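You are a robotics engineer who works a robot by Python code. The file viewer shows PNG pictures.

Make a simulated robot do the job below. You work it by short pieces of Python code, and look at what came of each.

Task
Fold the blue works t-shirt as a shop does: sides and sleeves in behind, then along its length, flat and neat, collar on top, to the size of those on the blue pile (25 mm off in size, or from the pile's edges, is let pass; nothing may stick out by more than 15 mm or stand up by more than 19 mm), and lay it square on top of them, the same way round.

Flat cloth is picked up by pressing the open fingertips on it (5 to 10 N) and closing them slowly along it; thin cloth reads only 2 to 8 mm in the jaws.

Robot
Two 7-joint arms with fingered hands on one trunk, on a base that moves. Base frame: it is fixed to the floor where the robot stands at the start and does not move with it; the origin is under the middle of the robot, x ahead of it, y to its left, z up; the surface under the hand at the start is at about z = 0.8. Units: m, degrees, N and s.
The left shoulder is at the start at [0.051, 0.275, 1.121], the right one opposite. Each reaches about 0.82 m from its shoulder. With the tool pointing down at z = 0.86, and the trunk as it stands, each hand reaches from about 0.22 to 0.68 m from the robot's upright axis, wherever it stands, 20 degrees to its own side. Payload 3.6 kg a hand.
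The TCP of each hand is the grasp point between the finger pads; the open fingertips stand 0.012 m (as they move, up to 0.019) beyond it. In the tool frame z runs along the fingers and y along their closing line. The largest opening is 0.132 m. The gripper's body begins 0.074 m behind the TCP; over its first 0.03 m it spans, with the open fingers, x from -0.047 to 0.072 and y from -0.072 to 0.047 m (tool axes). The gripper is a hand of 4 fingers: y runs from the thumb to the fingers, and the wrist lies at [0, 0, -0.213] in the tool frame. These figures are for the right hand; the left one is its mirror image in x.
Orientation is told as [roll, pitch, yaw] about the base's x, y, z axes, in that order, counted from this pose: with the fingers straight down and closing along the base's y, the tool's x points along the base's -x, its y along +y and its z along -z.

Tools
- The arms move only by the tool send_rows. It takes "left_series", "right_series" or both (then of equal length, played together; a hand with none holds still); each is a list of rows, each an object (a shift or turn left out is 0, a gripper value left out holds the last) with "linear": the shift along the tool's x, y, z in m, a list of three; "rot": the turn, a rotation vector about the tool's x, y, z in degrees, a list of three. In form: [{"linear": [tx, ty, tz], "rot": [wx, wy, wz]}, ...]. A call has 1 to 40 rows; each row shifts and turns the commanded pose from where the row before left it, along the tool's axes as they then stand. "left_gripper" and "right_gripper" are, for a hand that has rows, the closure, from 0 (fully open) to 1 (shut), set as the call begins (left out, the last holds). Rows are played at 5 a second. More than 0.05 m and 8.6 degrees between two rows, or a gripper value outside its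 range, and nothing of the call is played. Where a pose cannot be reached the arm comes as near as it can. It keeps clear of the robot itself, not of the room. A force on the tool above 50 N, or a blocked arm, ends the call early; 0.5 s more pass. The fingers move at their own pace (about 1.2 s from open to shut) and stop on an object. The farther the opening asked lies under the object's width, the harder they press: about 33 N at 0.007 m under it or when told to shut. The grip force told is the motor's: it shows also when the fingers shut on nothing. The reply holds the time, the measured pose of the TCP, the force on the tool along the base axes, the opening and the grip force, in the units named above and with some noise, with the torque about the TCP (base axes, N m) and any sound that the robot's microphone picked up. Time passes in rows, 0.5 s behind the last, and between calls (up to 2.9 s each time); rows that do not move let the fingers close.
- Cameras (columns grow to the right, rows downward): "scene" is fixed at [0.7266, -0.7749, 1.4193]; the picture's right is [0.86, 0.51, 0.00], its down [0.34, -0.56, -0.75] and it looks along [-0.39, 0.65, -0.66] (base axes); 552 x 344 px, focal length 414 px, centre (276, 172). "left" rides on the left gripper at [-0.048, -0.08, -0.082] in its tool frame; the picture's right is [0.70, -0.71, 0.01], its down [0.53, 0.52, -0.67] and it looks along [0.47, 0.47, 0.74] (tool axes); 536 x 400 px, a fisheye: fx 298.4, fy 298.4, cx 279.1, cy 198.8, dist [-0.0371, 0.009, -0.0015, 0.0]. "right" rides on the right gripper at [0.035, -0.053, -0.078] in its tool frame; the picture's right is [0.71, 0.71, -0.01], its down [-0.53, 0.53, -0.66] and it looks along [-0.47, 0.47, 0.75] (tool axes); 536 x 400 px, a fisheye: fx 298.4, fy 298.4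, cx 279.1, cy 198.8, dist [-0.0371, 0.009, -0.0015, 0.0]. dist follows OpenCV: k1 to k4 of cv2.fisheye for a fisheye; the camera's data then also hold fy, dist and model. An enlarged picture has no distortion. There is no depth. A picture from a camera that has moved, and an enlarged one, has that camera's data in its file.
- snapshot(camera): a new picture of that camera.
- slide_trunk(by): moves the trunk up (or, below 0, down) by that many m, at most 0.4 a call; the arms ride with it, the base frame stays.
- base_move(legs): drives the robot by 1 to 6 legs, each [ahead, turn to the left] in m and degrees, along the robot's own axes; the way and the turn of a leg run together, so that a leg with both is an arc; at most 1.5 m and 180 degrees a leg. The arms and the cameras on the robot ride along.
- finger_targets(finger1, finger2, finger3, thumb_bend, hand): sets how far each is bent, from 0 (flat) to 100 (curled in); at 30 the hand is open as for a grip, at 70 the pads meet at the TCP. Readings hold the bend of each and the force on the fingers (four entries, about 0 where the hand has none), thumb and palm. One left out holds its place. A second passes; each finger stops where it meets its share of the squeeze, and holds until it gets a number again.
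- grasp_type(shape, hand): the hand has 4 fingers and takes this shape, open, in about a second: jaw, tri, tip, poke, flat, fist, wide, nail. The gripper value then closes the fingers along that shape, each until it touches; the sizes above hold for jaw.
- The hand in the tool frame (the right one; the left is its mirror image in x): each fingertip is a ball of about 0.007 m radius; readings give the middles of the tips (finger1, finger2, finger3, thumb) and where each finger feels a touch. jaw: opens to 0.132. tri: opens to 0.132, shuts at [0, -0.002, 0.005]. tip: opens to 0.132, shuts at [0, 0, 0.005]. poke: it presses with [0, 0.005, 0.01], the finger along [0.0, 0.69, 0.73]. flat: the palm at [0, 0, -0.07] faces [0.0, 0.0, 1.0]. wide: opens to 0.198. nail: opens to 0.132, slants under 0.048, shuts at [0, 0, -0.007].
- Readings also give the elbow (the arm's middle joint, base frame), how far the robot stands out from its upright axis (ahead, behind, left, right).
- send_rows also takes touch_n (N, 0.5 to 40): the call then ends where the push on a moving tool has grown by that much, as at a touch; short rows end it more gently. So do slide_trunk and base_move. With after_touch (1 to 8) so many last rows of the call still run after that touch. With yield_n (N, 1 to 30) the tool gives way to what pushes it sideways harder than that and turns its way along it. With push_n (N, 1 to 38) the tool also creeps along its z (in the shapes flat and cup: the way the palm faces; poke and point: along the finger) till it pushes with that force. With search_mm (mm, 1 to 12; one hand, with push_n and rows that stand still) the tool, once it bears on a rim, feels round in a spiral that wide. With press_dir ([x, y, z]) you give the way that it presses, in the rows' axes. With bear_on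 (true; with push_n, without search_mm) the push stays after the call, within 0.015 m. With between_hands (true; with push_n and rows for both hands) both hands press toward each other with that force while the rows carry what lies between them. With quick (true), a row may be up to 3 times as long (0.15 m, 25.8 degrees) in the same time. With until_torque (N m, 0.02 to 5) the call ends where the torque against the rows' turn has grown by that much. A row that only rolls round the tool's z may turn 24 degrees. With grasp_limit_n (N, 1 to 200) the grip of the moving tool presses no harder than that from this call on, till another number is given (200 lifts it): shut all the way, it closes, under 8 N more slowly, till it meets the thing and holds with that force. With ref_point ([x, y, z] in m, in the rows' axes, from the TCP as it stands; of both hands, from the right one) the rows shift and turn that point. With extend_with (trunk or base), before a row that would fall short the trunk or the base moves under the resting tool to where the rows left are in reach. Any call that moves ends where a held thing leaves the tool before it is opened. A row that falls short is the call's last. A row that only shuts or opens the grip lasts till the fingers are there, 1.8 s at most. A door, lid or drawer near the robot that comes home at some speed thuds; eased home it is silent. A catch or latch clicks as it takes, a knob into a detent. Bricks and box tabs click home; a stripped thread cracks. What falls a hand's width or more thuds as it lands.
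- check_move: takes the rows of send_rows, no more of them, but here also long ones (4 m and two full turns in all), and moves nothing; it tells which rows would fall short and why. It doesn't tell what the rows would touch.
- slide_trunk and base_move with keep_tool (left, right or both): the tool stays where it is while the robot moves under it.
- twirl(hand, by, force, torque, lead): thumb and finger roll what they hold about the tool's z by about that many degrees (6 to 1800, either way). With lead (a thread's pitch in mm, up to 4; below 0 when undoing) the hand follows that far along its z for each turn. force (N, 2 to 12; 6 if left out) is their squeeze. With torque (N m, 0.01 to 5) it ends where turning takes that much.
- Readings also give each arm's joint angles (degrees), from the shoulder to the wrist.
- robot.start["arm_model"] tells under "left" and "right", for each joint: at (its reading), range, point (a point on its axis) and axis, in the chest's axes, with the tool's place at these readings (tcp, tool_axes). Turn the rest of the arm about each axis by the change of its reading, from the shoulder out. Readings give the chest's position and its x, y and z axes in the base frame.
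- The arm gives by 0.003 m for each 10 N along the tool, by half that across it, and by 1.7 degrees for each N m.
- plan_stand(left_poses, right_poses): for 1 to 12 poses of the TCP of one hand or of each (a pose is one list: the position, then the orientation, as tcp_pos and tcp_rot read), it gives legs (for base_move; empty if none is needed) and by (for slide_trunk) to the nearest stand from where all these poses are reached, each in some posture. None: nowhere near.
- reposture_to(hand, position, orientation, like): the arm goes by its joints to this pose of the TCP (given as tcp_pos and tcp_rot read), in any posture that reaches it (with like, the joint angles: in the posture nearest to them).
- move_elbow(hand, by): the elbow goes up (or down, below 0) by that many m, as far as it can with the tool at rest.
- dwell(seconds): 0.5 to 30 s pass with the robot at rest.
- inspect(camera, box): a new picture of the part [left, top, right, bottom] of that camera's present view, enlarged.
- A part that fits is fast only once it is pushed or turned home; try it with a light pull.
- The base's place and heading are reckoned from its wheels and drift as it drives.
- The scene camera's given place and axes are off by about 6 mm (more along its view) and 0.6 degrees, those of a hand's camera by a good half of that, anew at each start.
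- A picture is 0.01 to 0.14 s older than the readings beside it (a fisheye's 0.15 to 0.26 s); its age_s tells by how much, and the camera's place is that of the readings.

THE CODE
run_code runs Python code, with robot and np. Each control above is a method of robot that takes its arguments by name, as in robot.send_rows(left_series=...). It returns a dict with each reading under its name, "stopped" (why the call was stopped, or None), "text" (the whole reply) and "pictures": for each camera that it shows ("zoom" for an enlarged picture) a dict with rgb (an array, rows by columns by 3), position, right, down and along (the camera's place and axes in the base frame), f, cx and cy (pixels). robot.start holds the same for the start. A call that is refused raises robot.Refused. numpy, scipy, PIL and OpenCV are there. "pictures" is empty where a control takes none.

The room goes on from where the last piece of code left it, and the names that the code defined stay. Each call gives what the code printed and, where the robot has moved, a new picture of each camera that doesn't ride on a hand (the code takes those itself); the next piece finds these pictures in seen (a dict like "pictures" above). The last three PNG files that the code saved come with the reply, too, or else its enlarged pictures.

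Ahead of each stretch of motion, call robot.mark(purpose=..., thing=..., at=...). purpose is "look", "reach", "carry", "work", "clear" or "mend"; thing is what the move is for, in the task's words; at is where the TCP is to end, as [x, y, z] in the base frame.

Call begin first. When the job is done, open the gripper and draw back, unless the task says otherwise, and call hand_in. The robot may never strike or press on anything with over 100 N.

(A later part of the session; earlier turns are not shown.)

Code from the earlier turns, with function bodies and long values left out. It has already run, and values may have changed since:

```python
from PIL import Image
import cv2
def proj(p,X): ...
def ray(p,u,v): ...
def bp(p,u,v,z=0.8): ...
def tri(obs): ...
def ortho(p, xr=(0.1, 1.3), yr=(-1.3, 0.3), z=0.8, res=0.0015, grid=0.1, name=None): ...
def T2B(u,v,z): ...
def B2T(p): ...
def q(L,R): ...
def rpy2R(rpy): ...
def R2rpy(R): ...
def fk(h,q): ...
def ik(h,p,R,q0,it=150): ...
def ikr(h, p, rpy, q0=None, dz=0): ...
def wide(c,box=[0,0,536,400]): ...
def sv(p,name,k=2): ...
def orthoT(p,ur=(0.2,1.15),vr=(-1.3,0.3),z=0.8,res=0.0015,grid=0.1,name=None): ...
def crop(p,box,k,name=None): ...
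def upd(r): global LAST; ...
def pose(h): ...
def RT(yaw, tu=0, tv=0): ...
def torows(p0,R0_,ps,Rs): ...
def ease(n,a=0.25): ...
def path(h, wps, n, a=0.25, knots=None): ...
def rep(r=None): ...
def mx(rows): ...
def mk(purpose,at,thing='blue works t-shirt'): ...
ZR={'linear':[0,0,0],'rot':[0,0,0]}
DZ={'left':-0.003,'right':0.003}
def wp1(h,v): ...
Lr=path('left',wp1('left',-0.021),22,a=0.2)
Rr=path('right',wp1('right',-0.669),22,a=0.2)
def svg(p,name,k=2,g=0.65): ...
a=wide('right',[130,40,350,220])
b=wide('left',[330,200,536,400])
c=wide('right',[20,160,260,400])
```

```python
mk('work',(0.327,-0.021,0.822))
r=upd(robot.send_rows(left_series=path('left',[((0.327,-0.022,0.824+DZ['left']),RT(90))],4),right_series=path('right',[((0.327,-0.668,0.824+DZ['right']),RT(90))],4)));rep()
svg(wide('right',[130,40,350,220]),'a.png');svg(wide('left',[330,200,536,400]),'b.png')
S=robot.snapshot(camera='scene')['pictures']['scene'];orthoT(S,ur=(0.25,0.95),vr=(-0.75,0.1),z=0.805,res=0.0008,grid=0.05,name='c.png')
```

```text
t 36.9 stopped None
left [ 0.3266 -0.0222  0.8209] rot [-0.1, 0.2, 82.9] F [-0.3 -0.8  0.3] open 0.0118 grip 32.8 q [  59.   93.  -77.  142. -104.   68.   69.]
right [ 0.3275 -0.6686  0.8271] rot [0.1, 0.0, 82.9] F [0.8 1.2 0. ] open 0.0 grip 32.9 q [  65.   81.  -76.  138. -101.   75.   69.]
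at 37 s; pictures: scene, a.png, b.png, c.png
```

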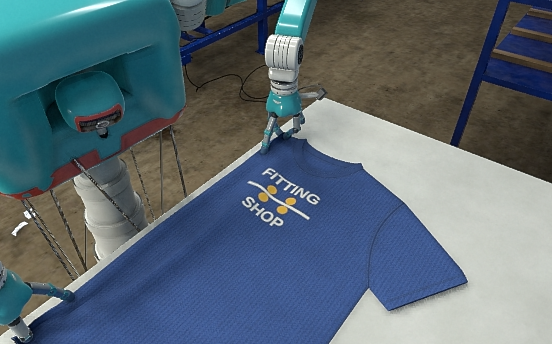

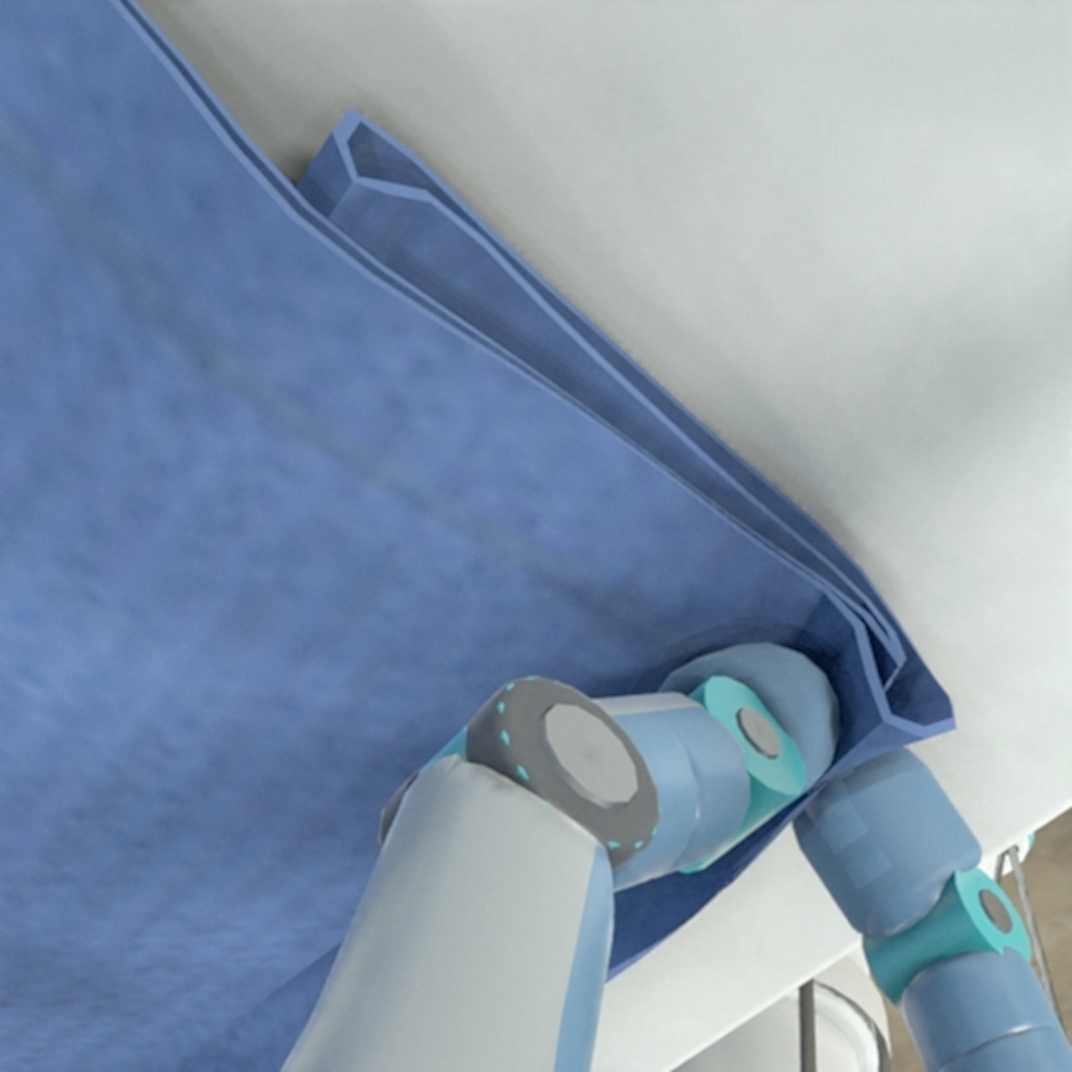

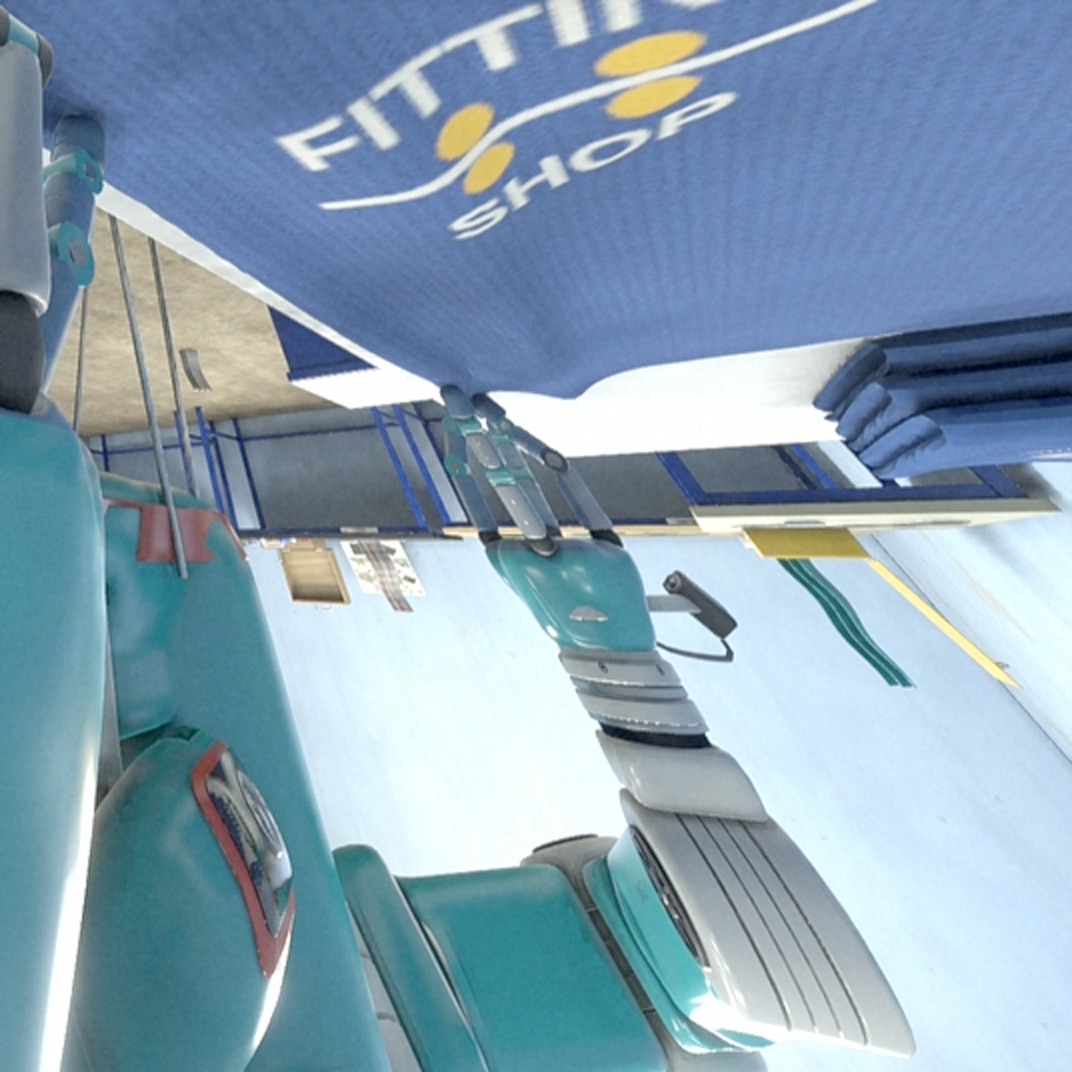

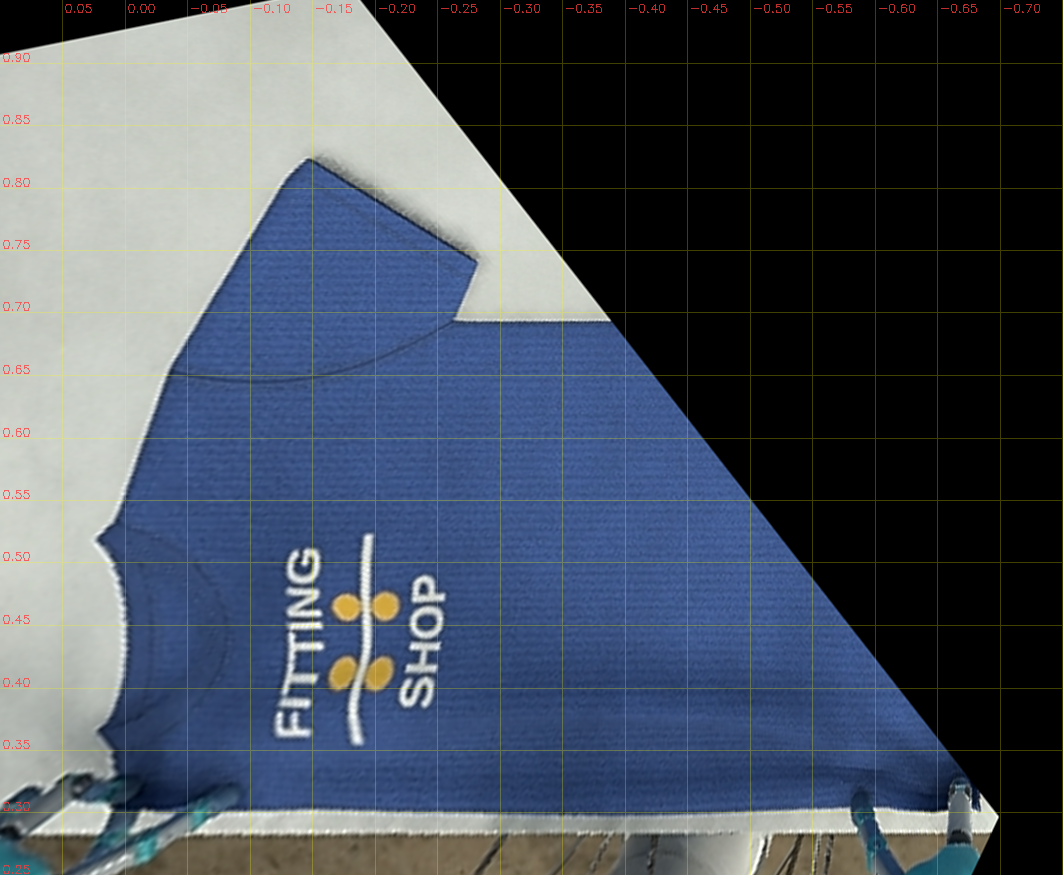

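```python
b=wide('left',[330,200,536,400])
def rayat(p,u,v,vs):
    d=B2T(ray(p,u,v));o=B2T(p['position'])
    return np.array([o+d*(vv-o[1])/d[1] for vv in vs]).round(3)
print(rayat(b,575/2,398/2,[-0.3,-0.4,-0.5,-0.6,-0.68]))
print(rayat(b,700/2,360/2,[-0.5,-0.6,-0.68]))
zs=wide('scene',[20,190,280,344]);svg(zs,'a.png')
svg(wide('left',[400,250,480,330]),'b.png');svg(wide('right',[40,120,280,360]),'c.png')
```

```text
[[ 0.399 -0.3    0.876]
 [ 0.396 -0.4    0.864]
 [ 0.392 -0.5    0.852]
 [ 0.388 -0.6    0.84 ]
 [ 0.385 -0.68   0.83 ]]
[[ 0.455 -0.5    0.841]
 [ 0.464 -0.6    0.827]
 [ 0.47  -0.68   0.816]]
at 37 s; pictures: a.png, b.png, c.png
```

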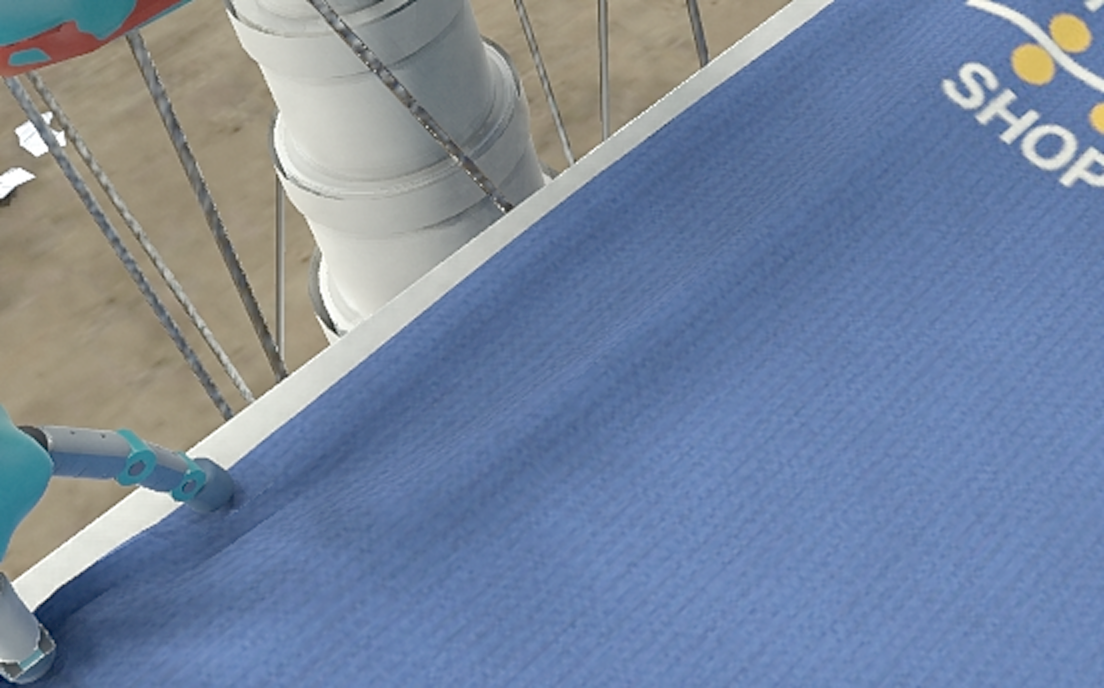

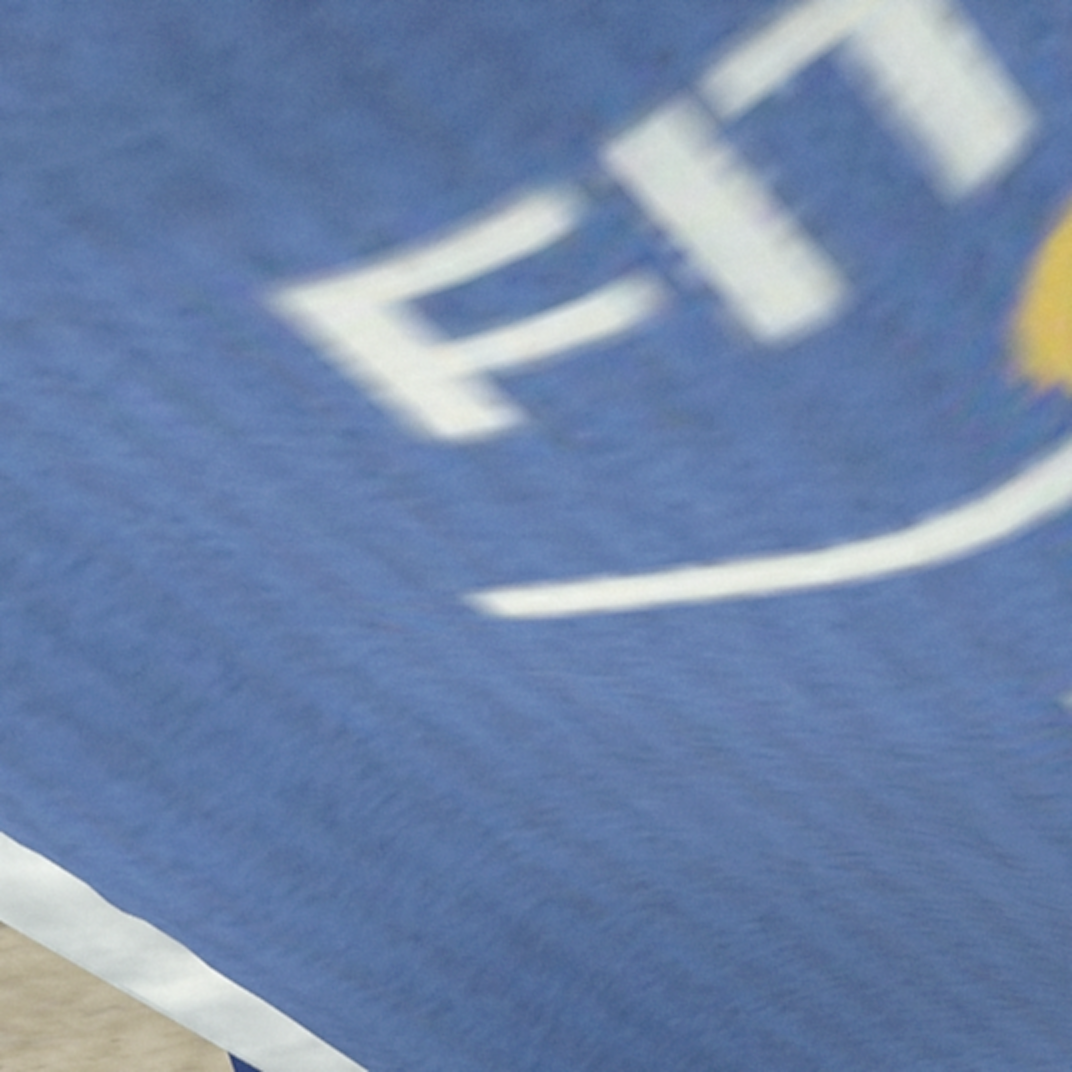

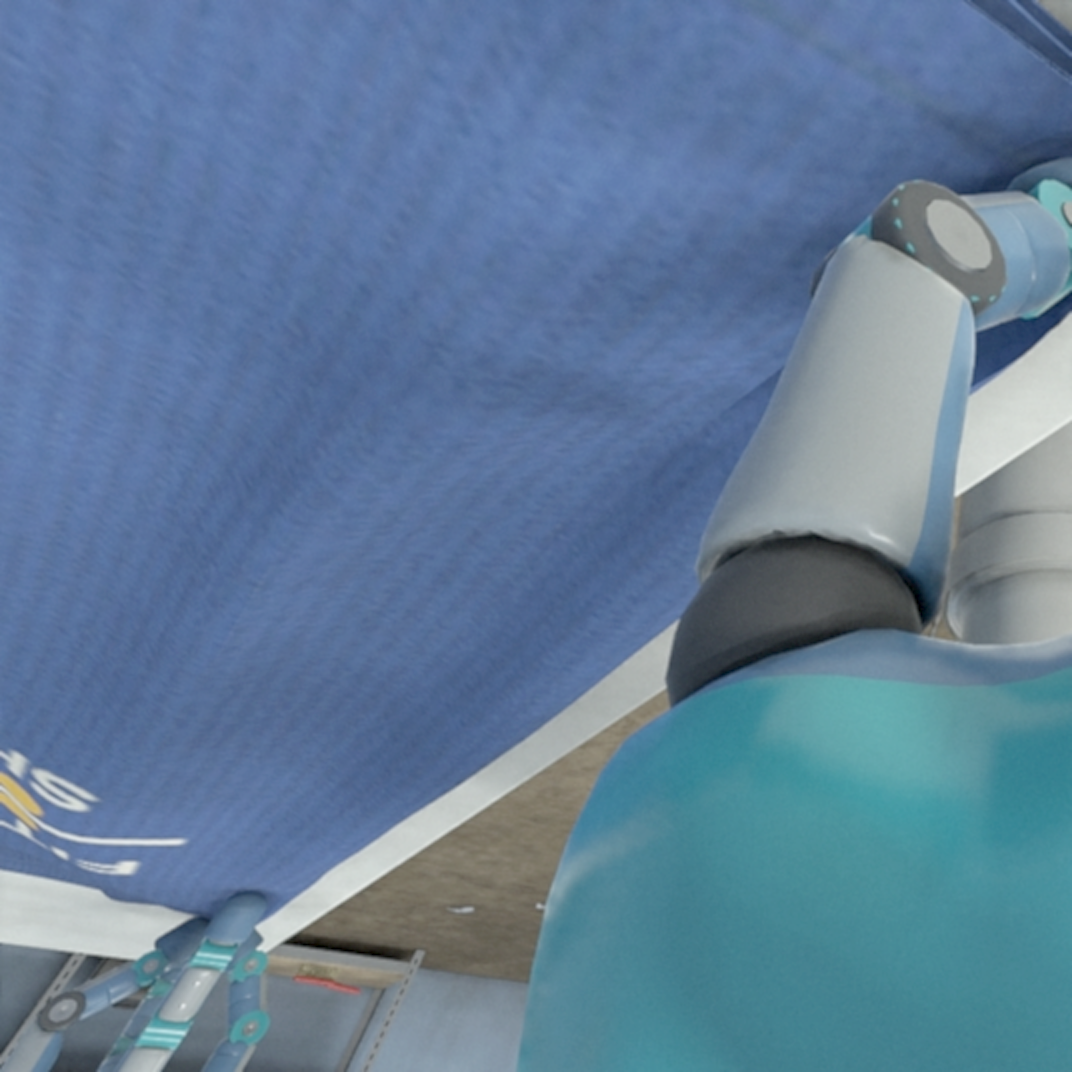

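```python
mk('clear',(0.31,-0.022,0.86))
def rel(h,v): return path(h,[((0.309,v,0.826+DZ[h]),RT(90,tu=-5))],2,a=0)
Lr=rel('left',-0.024);Rr=rel('right',-0.666)
r=upd(robot.send_rows(left_series=Lr+[ZR],right_series=Rr+[ZR],left_gripper=0.66,right_gripper=0.66));rep()
mk('reach',(0.582,-0.03,0.885))
def mv(h,v): return path(h,[((0.325,v,0.875),RT(90,tu=-5)),((0.45,v,0.91),RT(90,tu=-2)),((0.582,v,0.885),RT(90))],13)
r=upd(robot.send_rows(left_series=mv('left',-0.03),right_series=mv('right',-0.66)));rep()
wl3=wide('left');wr3=wide('right');svg(wl3,'a.png',g=0.8)
a=orthoT(wl3,ur=(0.27,0.8),vr=(-0.25,0.08),z=0.802,res=0.0006,grid=0.05);b=orthoT(wr3,ur=(0.27,0.8),vr=(-0.75,-0.42),z=0.802,res=0.0006,grid=0.05)
Image.fromarray(np.hstack([a,b])).save('b.png')
S=robot.snapshot(camera='scene')['pictures']['scene'];orthoT(S,ur=(0.25,0.95),vr=(-0.75,0.1),z=0.805,res=0.0008,grid=0.05,name='c.png')
```

```text
t 38.0 stopped None
left [ 0.309  -0.0231  0.8233] rot [5.0, -0.4, 82.9] F [-0.5  0.7 -0.3] open 0.0479 grip 0.1 q [ 59.  93. -77. 142. -98.  71.  68.]
right [ 0.3088 -0.6655  0.8291] rot [4.9, -0.1, 82.8] F [ 0.3 -0.1 -0.1] open 0.0467 grip 0.0 q [ 65.  81. -76. 138. -96.  77.  69.]
t 41.1 stopped None
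left [ 0.5826 -0.0304  0.8844] rot [0.2, 0.1, 82.5] F [-0.5  0.   0.2] open 0.0479 grip 0.0 q [ 77.  64. -72.  83. -87.  85.  37.]
right [ 0.583  -0.6604  0.8848] rot [0.0, -0.2, 83.0] F [ 0.3 -0.2  0.2] open 0.0456 grip 0.0 q [ 82.  52. -74.  74. -88.  86.  36.]
at 41 s; pictures: scene, a.png, b.png, c.png
```

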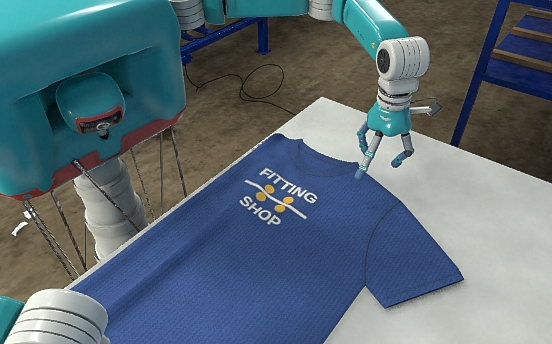

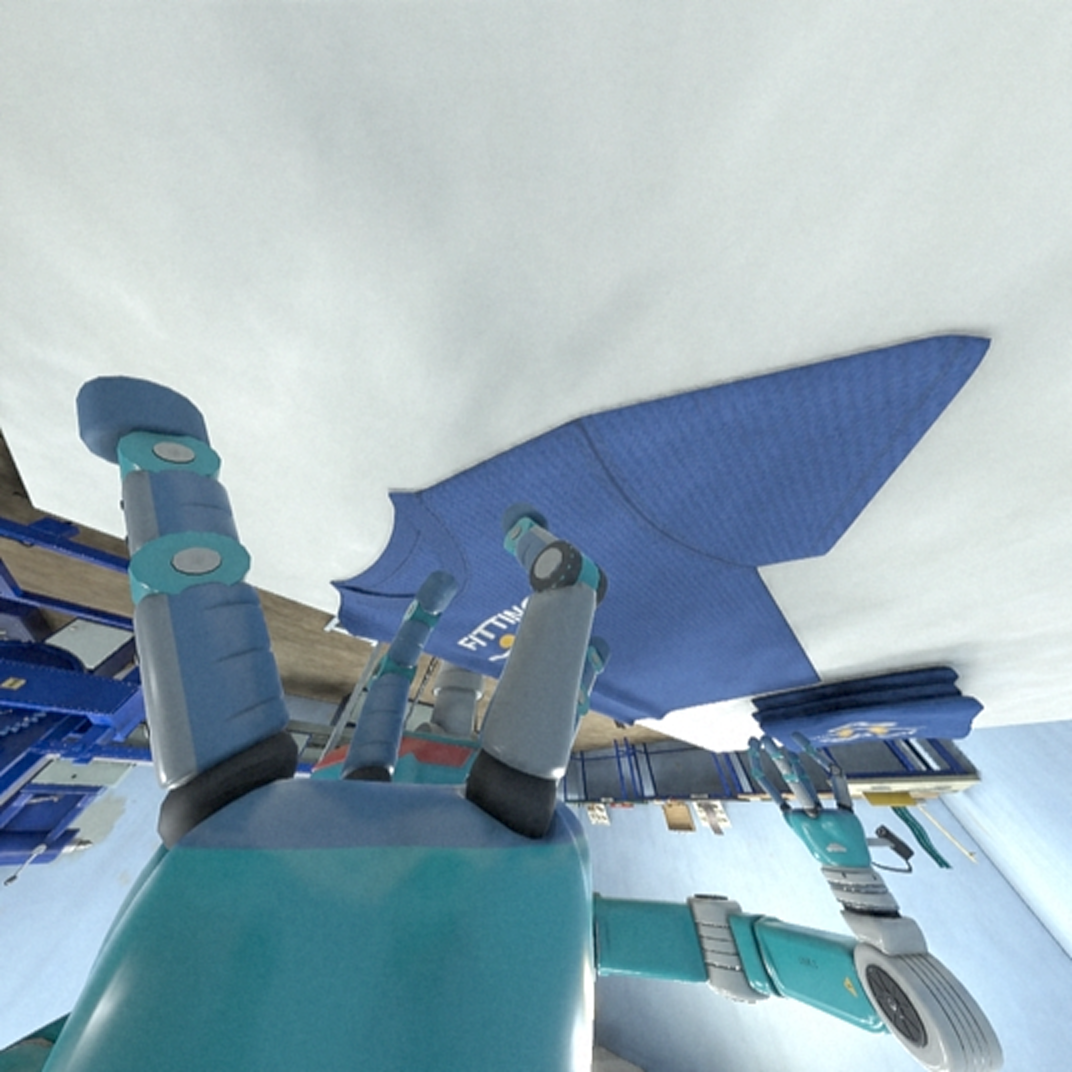

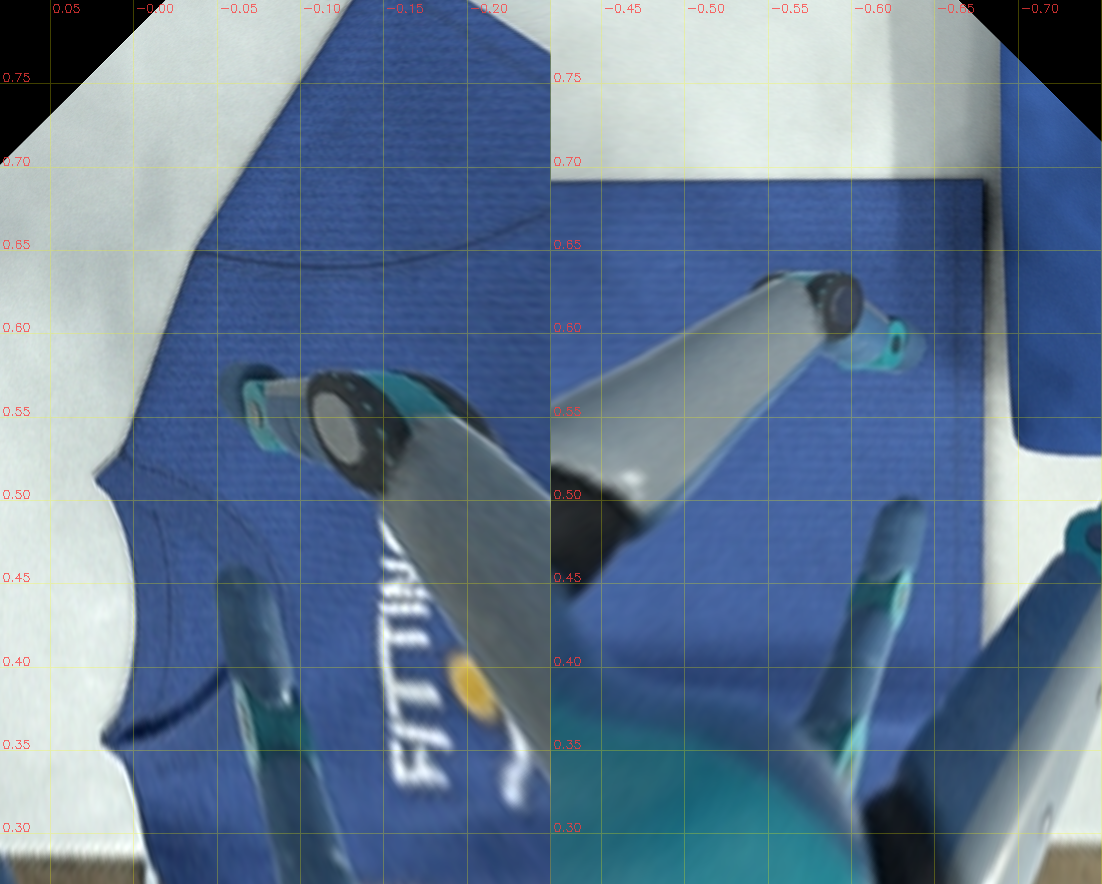

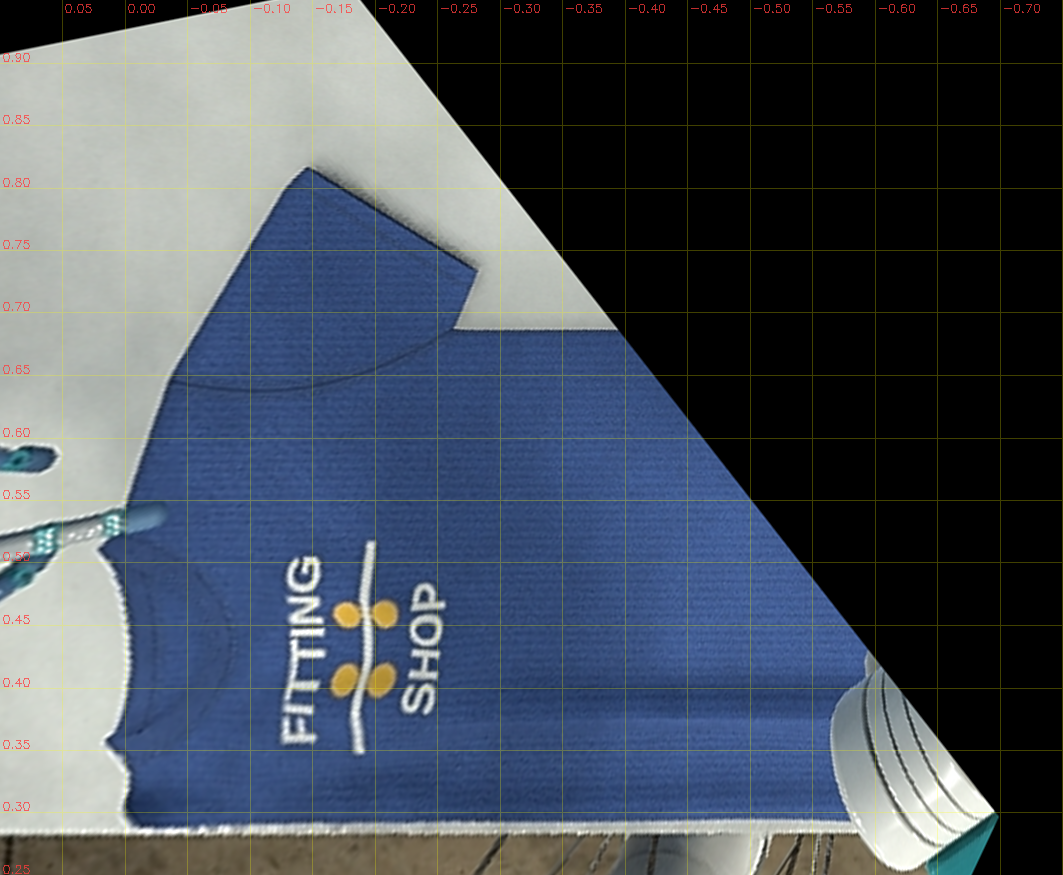

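```python
mk('reach',(0.571,-0.033,0.812))
r=upd(robot.send_rows(left_series=path('left',[((0.571,-0.033,0.819),RT(90))],8),right_series=path('right',[((0.577,-0.595,0.868),RT(90)),((0.576,-0.583,0.824),RT(90))],8)));rep()
svg(wide('right'),'a.png',g=0.8)
def pinch(hands=('left','right'),F=7,n0=6,steps=((0.77,2),(0.88,2),(1.0,4))):
    r=upd(robot.send_rows(**{h+'_series':[ZR]*n0 for h in hands},push_n=F));rep()
    for g,n in steps:
        r=upd(robot.send_rows(**{h+'_series':[ZR]*n for h in hands},**{h+'_gripper':g for h in hands},push_n=F))
    rep()
print(r['right_fingertips'])
```

```text
t 43.3 stopped None
left [ 0.5706 -0.0333  0.8185] rot [0.3, 0.1, 82.9] F [-0.6  0.1  0.1] open 0.0479 grip 0.1 q [ 71.  63. -74.  85. -91.  78.  40.]
right [ 0.5754 -0.5831  0.8243] rot [-0.1, 0.2, 82.6] F [0.4 0.1 0. ] open 0.0456 grip 0.2 q [ 79.  42. -77.  74. -93.  81.  45.]
[[0.0932, -0.0004, -0.0064], [0.0004, 0.0293, 0.0051], [-0.0909, -0.0006, -0.0058], [0.0009, -0.0284, 0.0052]]
at 43 s; pictures: scene, a.png
```

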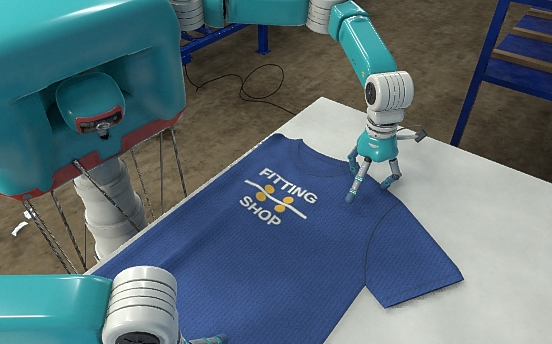

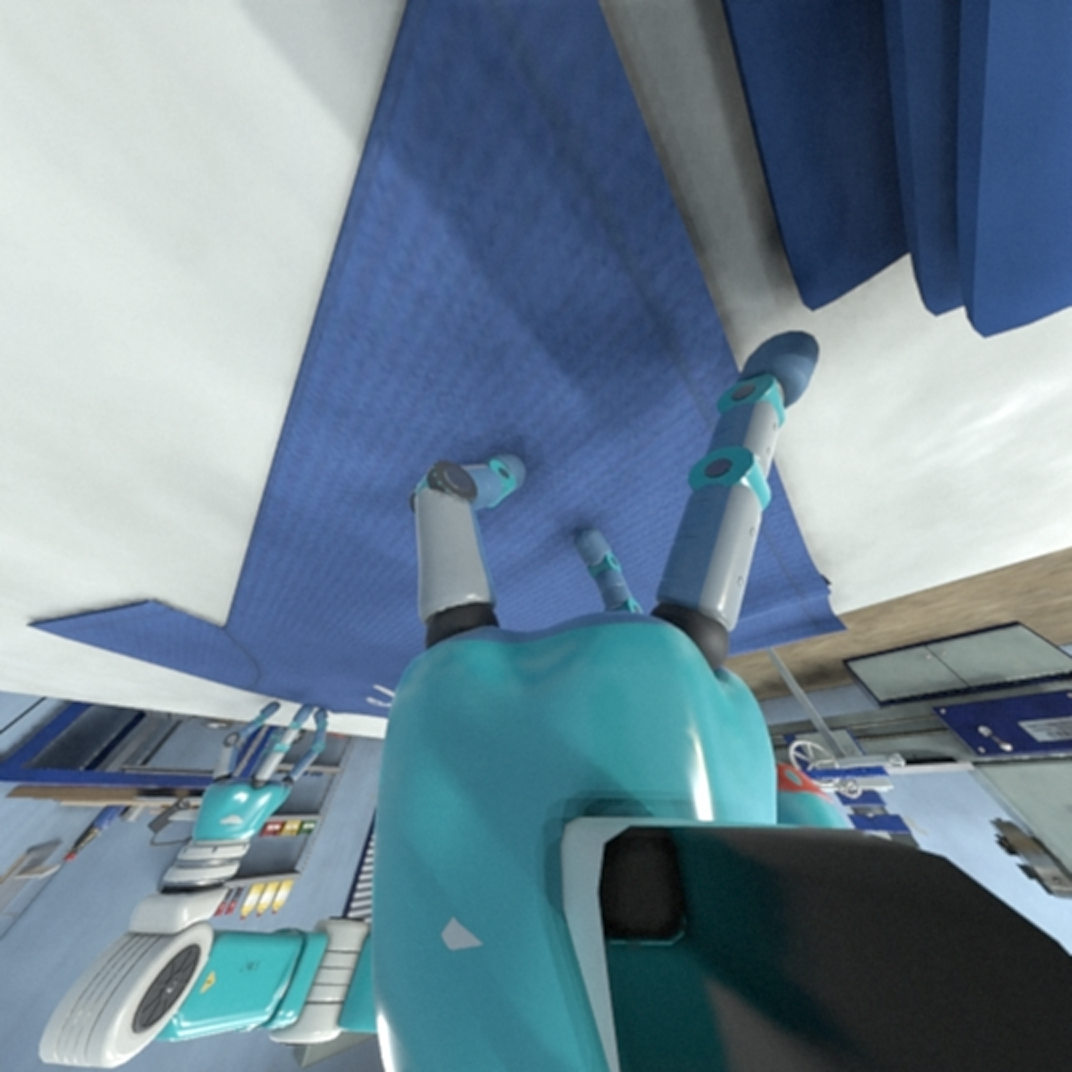

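```python
mk('work',(0.571,-0.033,0.81))
pinch()
svg(wide('right',[150,100,400,350]),'a.png',g=0.8)
mk('work',(0.31,-0.028,1.072))
r=upd(robot.send_rows(left_series=path('left',[((0.535,-0.030,0.89+DZ['left']),RT(90))],7),right_series=path('right',[((0.540,-0.585,0.89+DZ['right']),RT(90))],7)));rep()
svg(wide('right'),'b.png',g=0.8);svg(wide('left'),'c.png',g=0.8)
```

```text
t 45.0 stopped None
left [ 0.5707 -0.0338  0.8091] rot [-0.2, 0.2, 82.9] F [-0.8  0.5  6.9] open 0.0304 grip 1.8 q [ 70.  62. -74.  84. -92.  77.  40.]
right [ 0.5762 -0.5833  0.8183] rot [-0.3, 0.2, 82.6] F [ 0.  -0.9  7.8] open 0.0448 grip 0.0 q [ 79.  41. -77.  74. -93.  80.  45.]
t 49.2 stopped None
left [ 0.5713 -0.0338  0.8085] rot [-0.1, 0.5, 82.9] F [-0.9 -0.2  7.4] open 0.016 grip 33.0 q [ 70.  62. -74.  84. -92.  77.  39.]
right [ 0.5763 -0.5826  0.819 ] rot [-0.3, 0.1, 82.6] F [-0.2  0.5  7.1] open 0.0 grip 32.9 q [ 79.  42. -77.  74. -93.  81.  45.]
t 51.8 stopped None
left [ 0.5343 -0.0307  0.8843] rot [0.3, -0.3, 82.9] F [-0.6  0.   0.2] open 0.016 grip 33.1 q [ 75.  71. -71.  97. -87.  84.  45.]
right [ 0.5393 -0.5852  0.8894] rot [0.6, 0.1, 82.7] F [ 0.1  0.5 -0.3] open 0.0 grip 32.7 q [ 83.  50. -74.  88. -88.  87.  52.]
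at 52 s; pictures: scene, a.png, b.png, c.png
```

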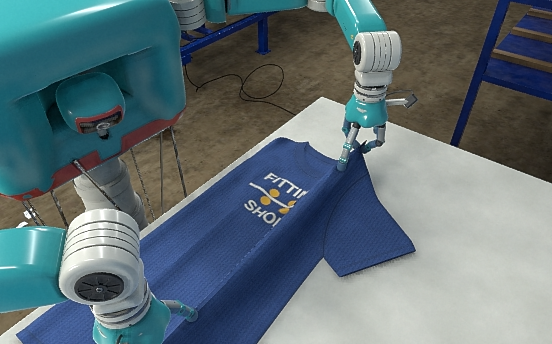

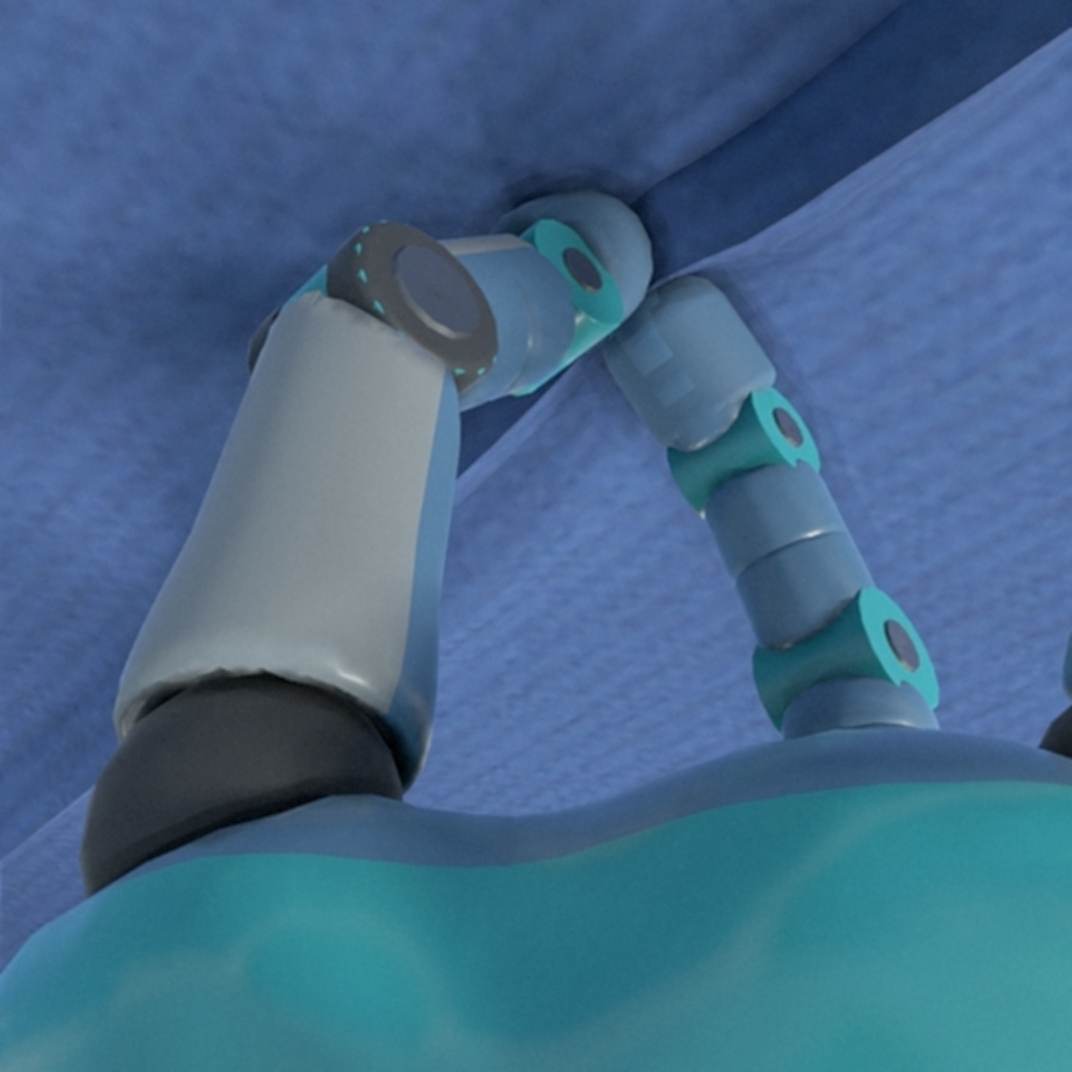

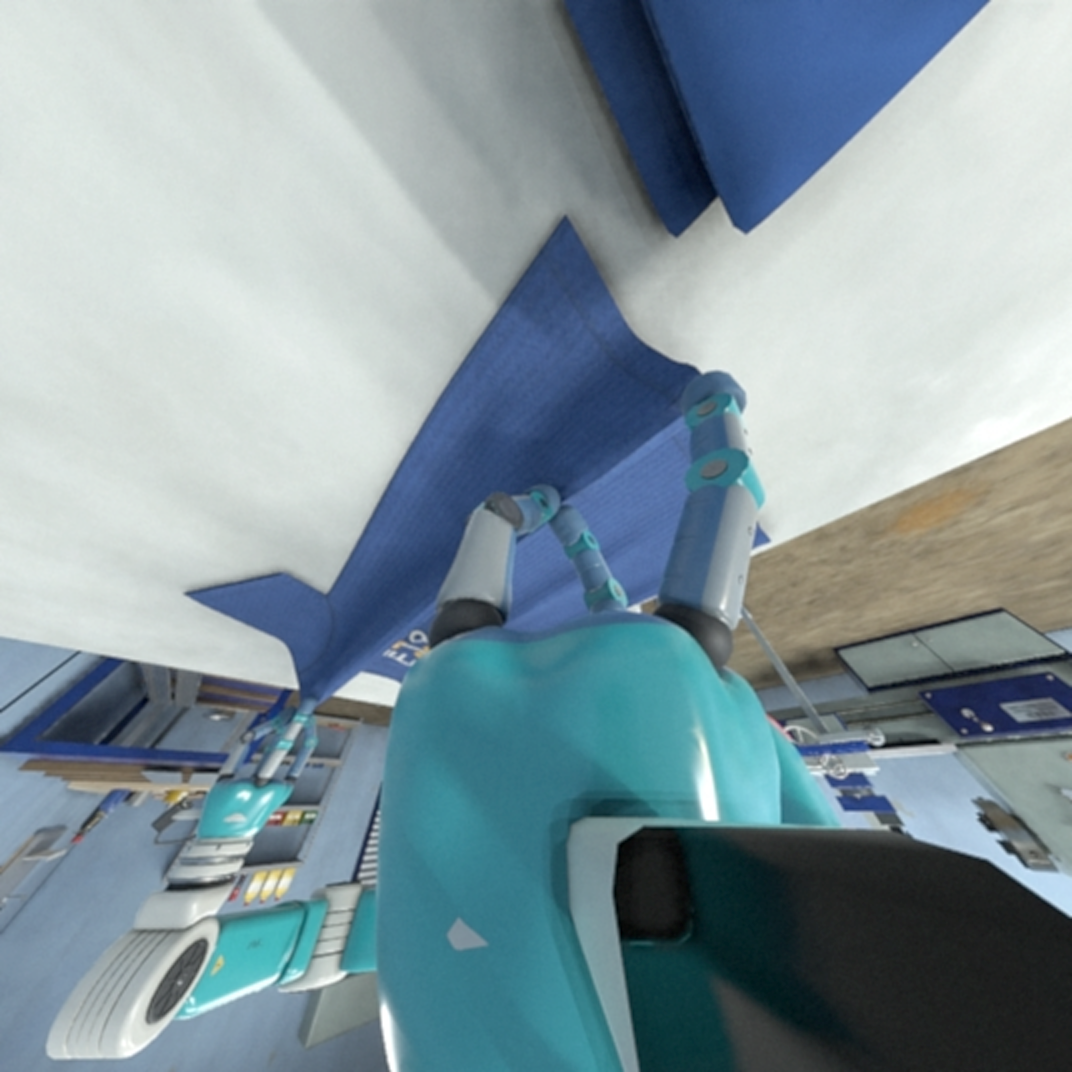

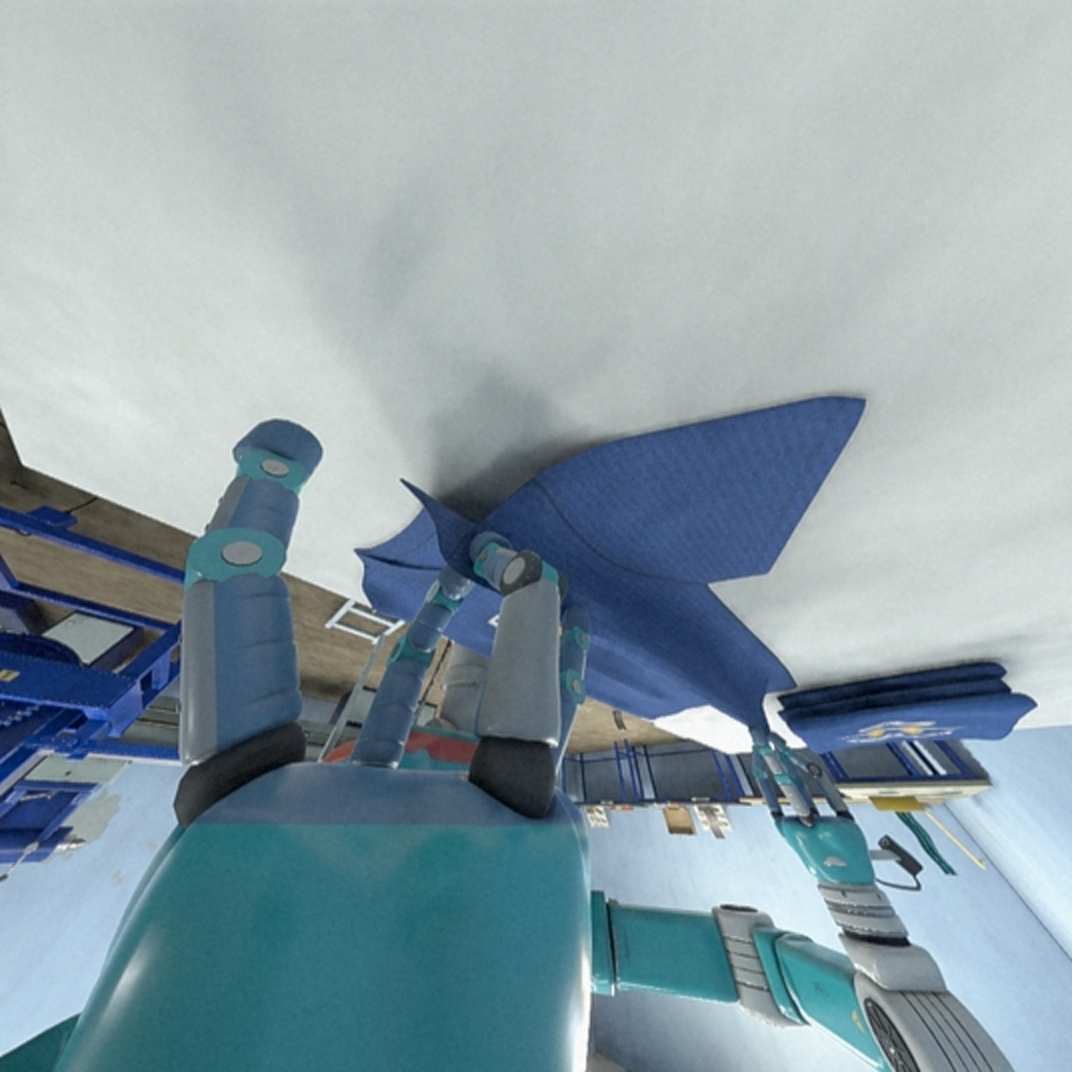

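```python
svg(wide('right',[290,10,470,200]),'a.png',g=0.7);svg(wide('right',[400,130,536,280]),'b.png',g=0.7);svg(wide('left',[170,130,300,260]),'c.png',g=0.7)
```

```text
at 52 s; pictures: a.png, b.png, c.png
```

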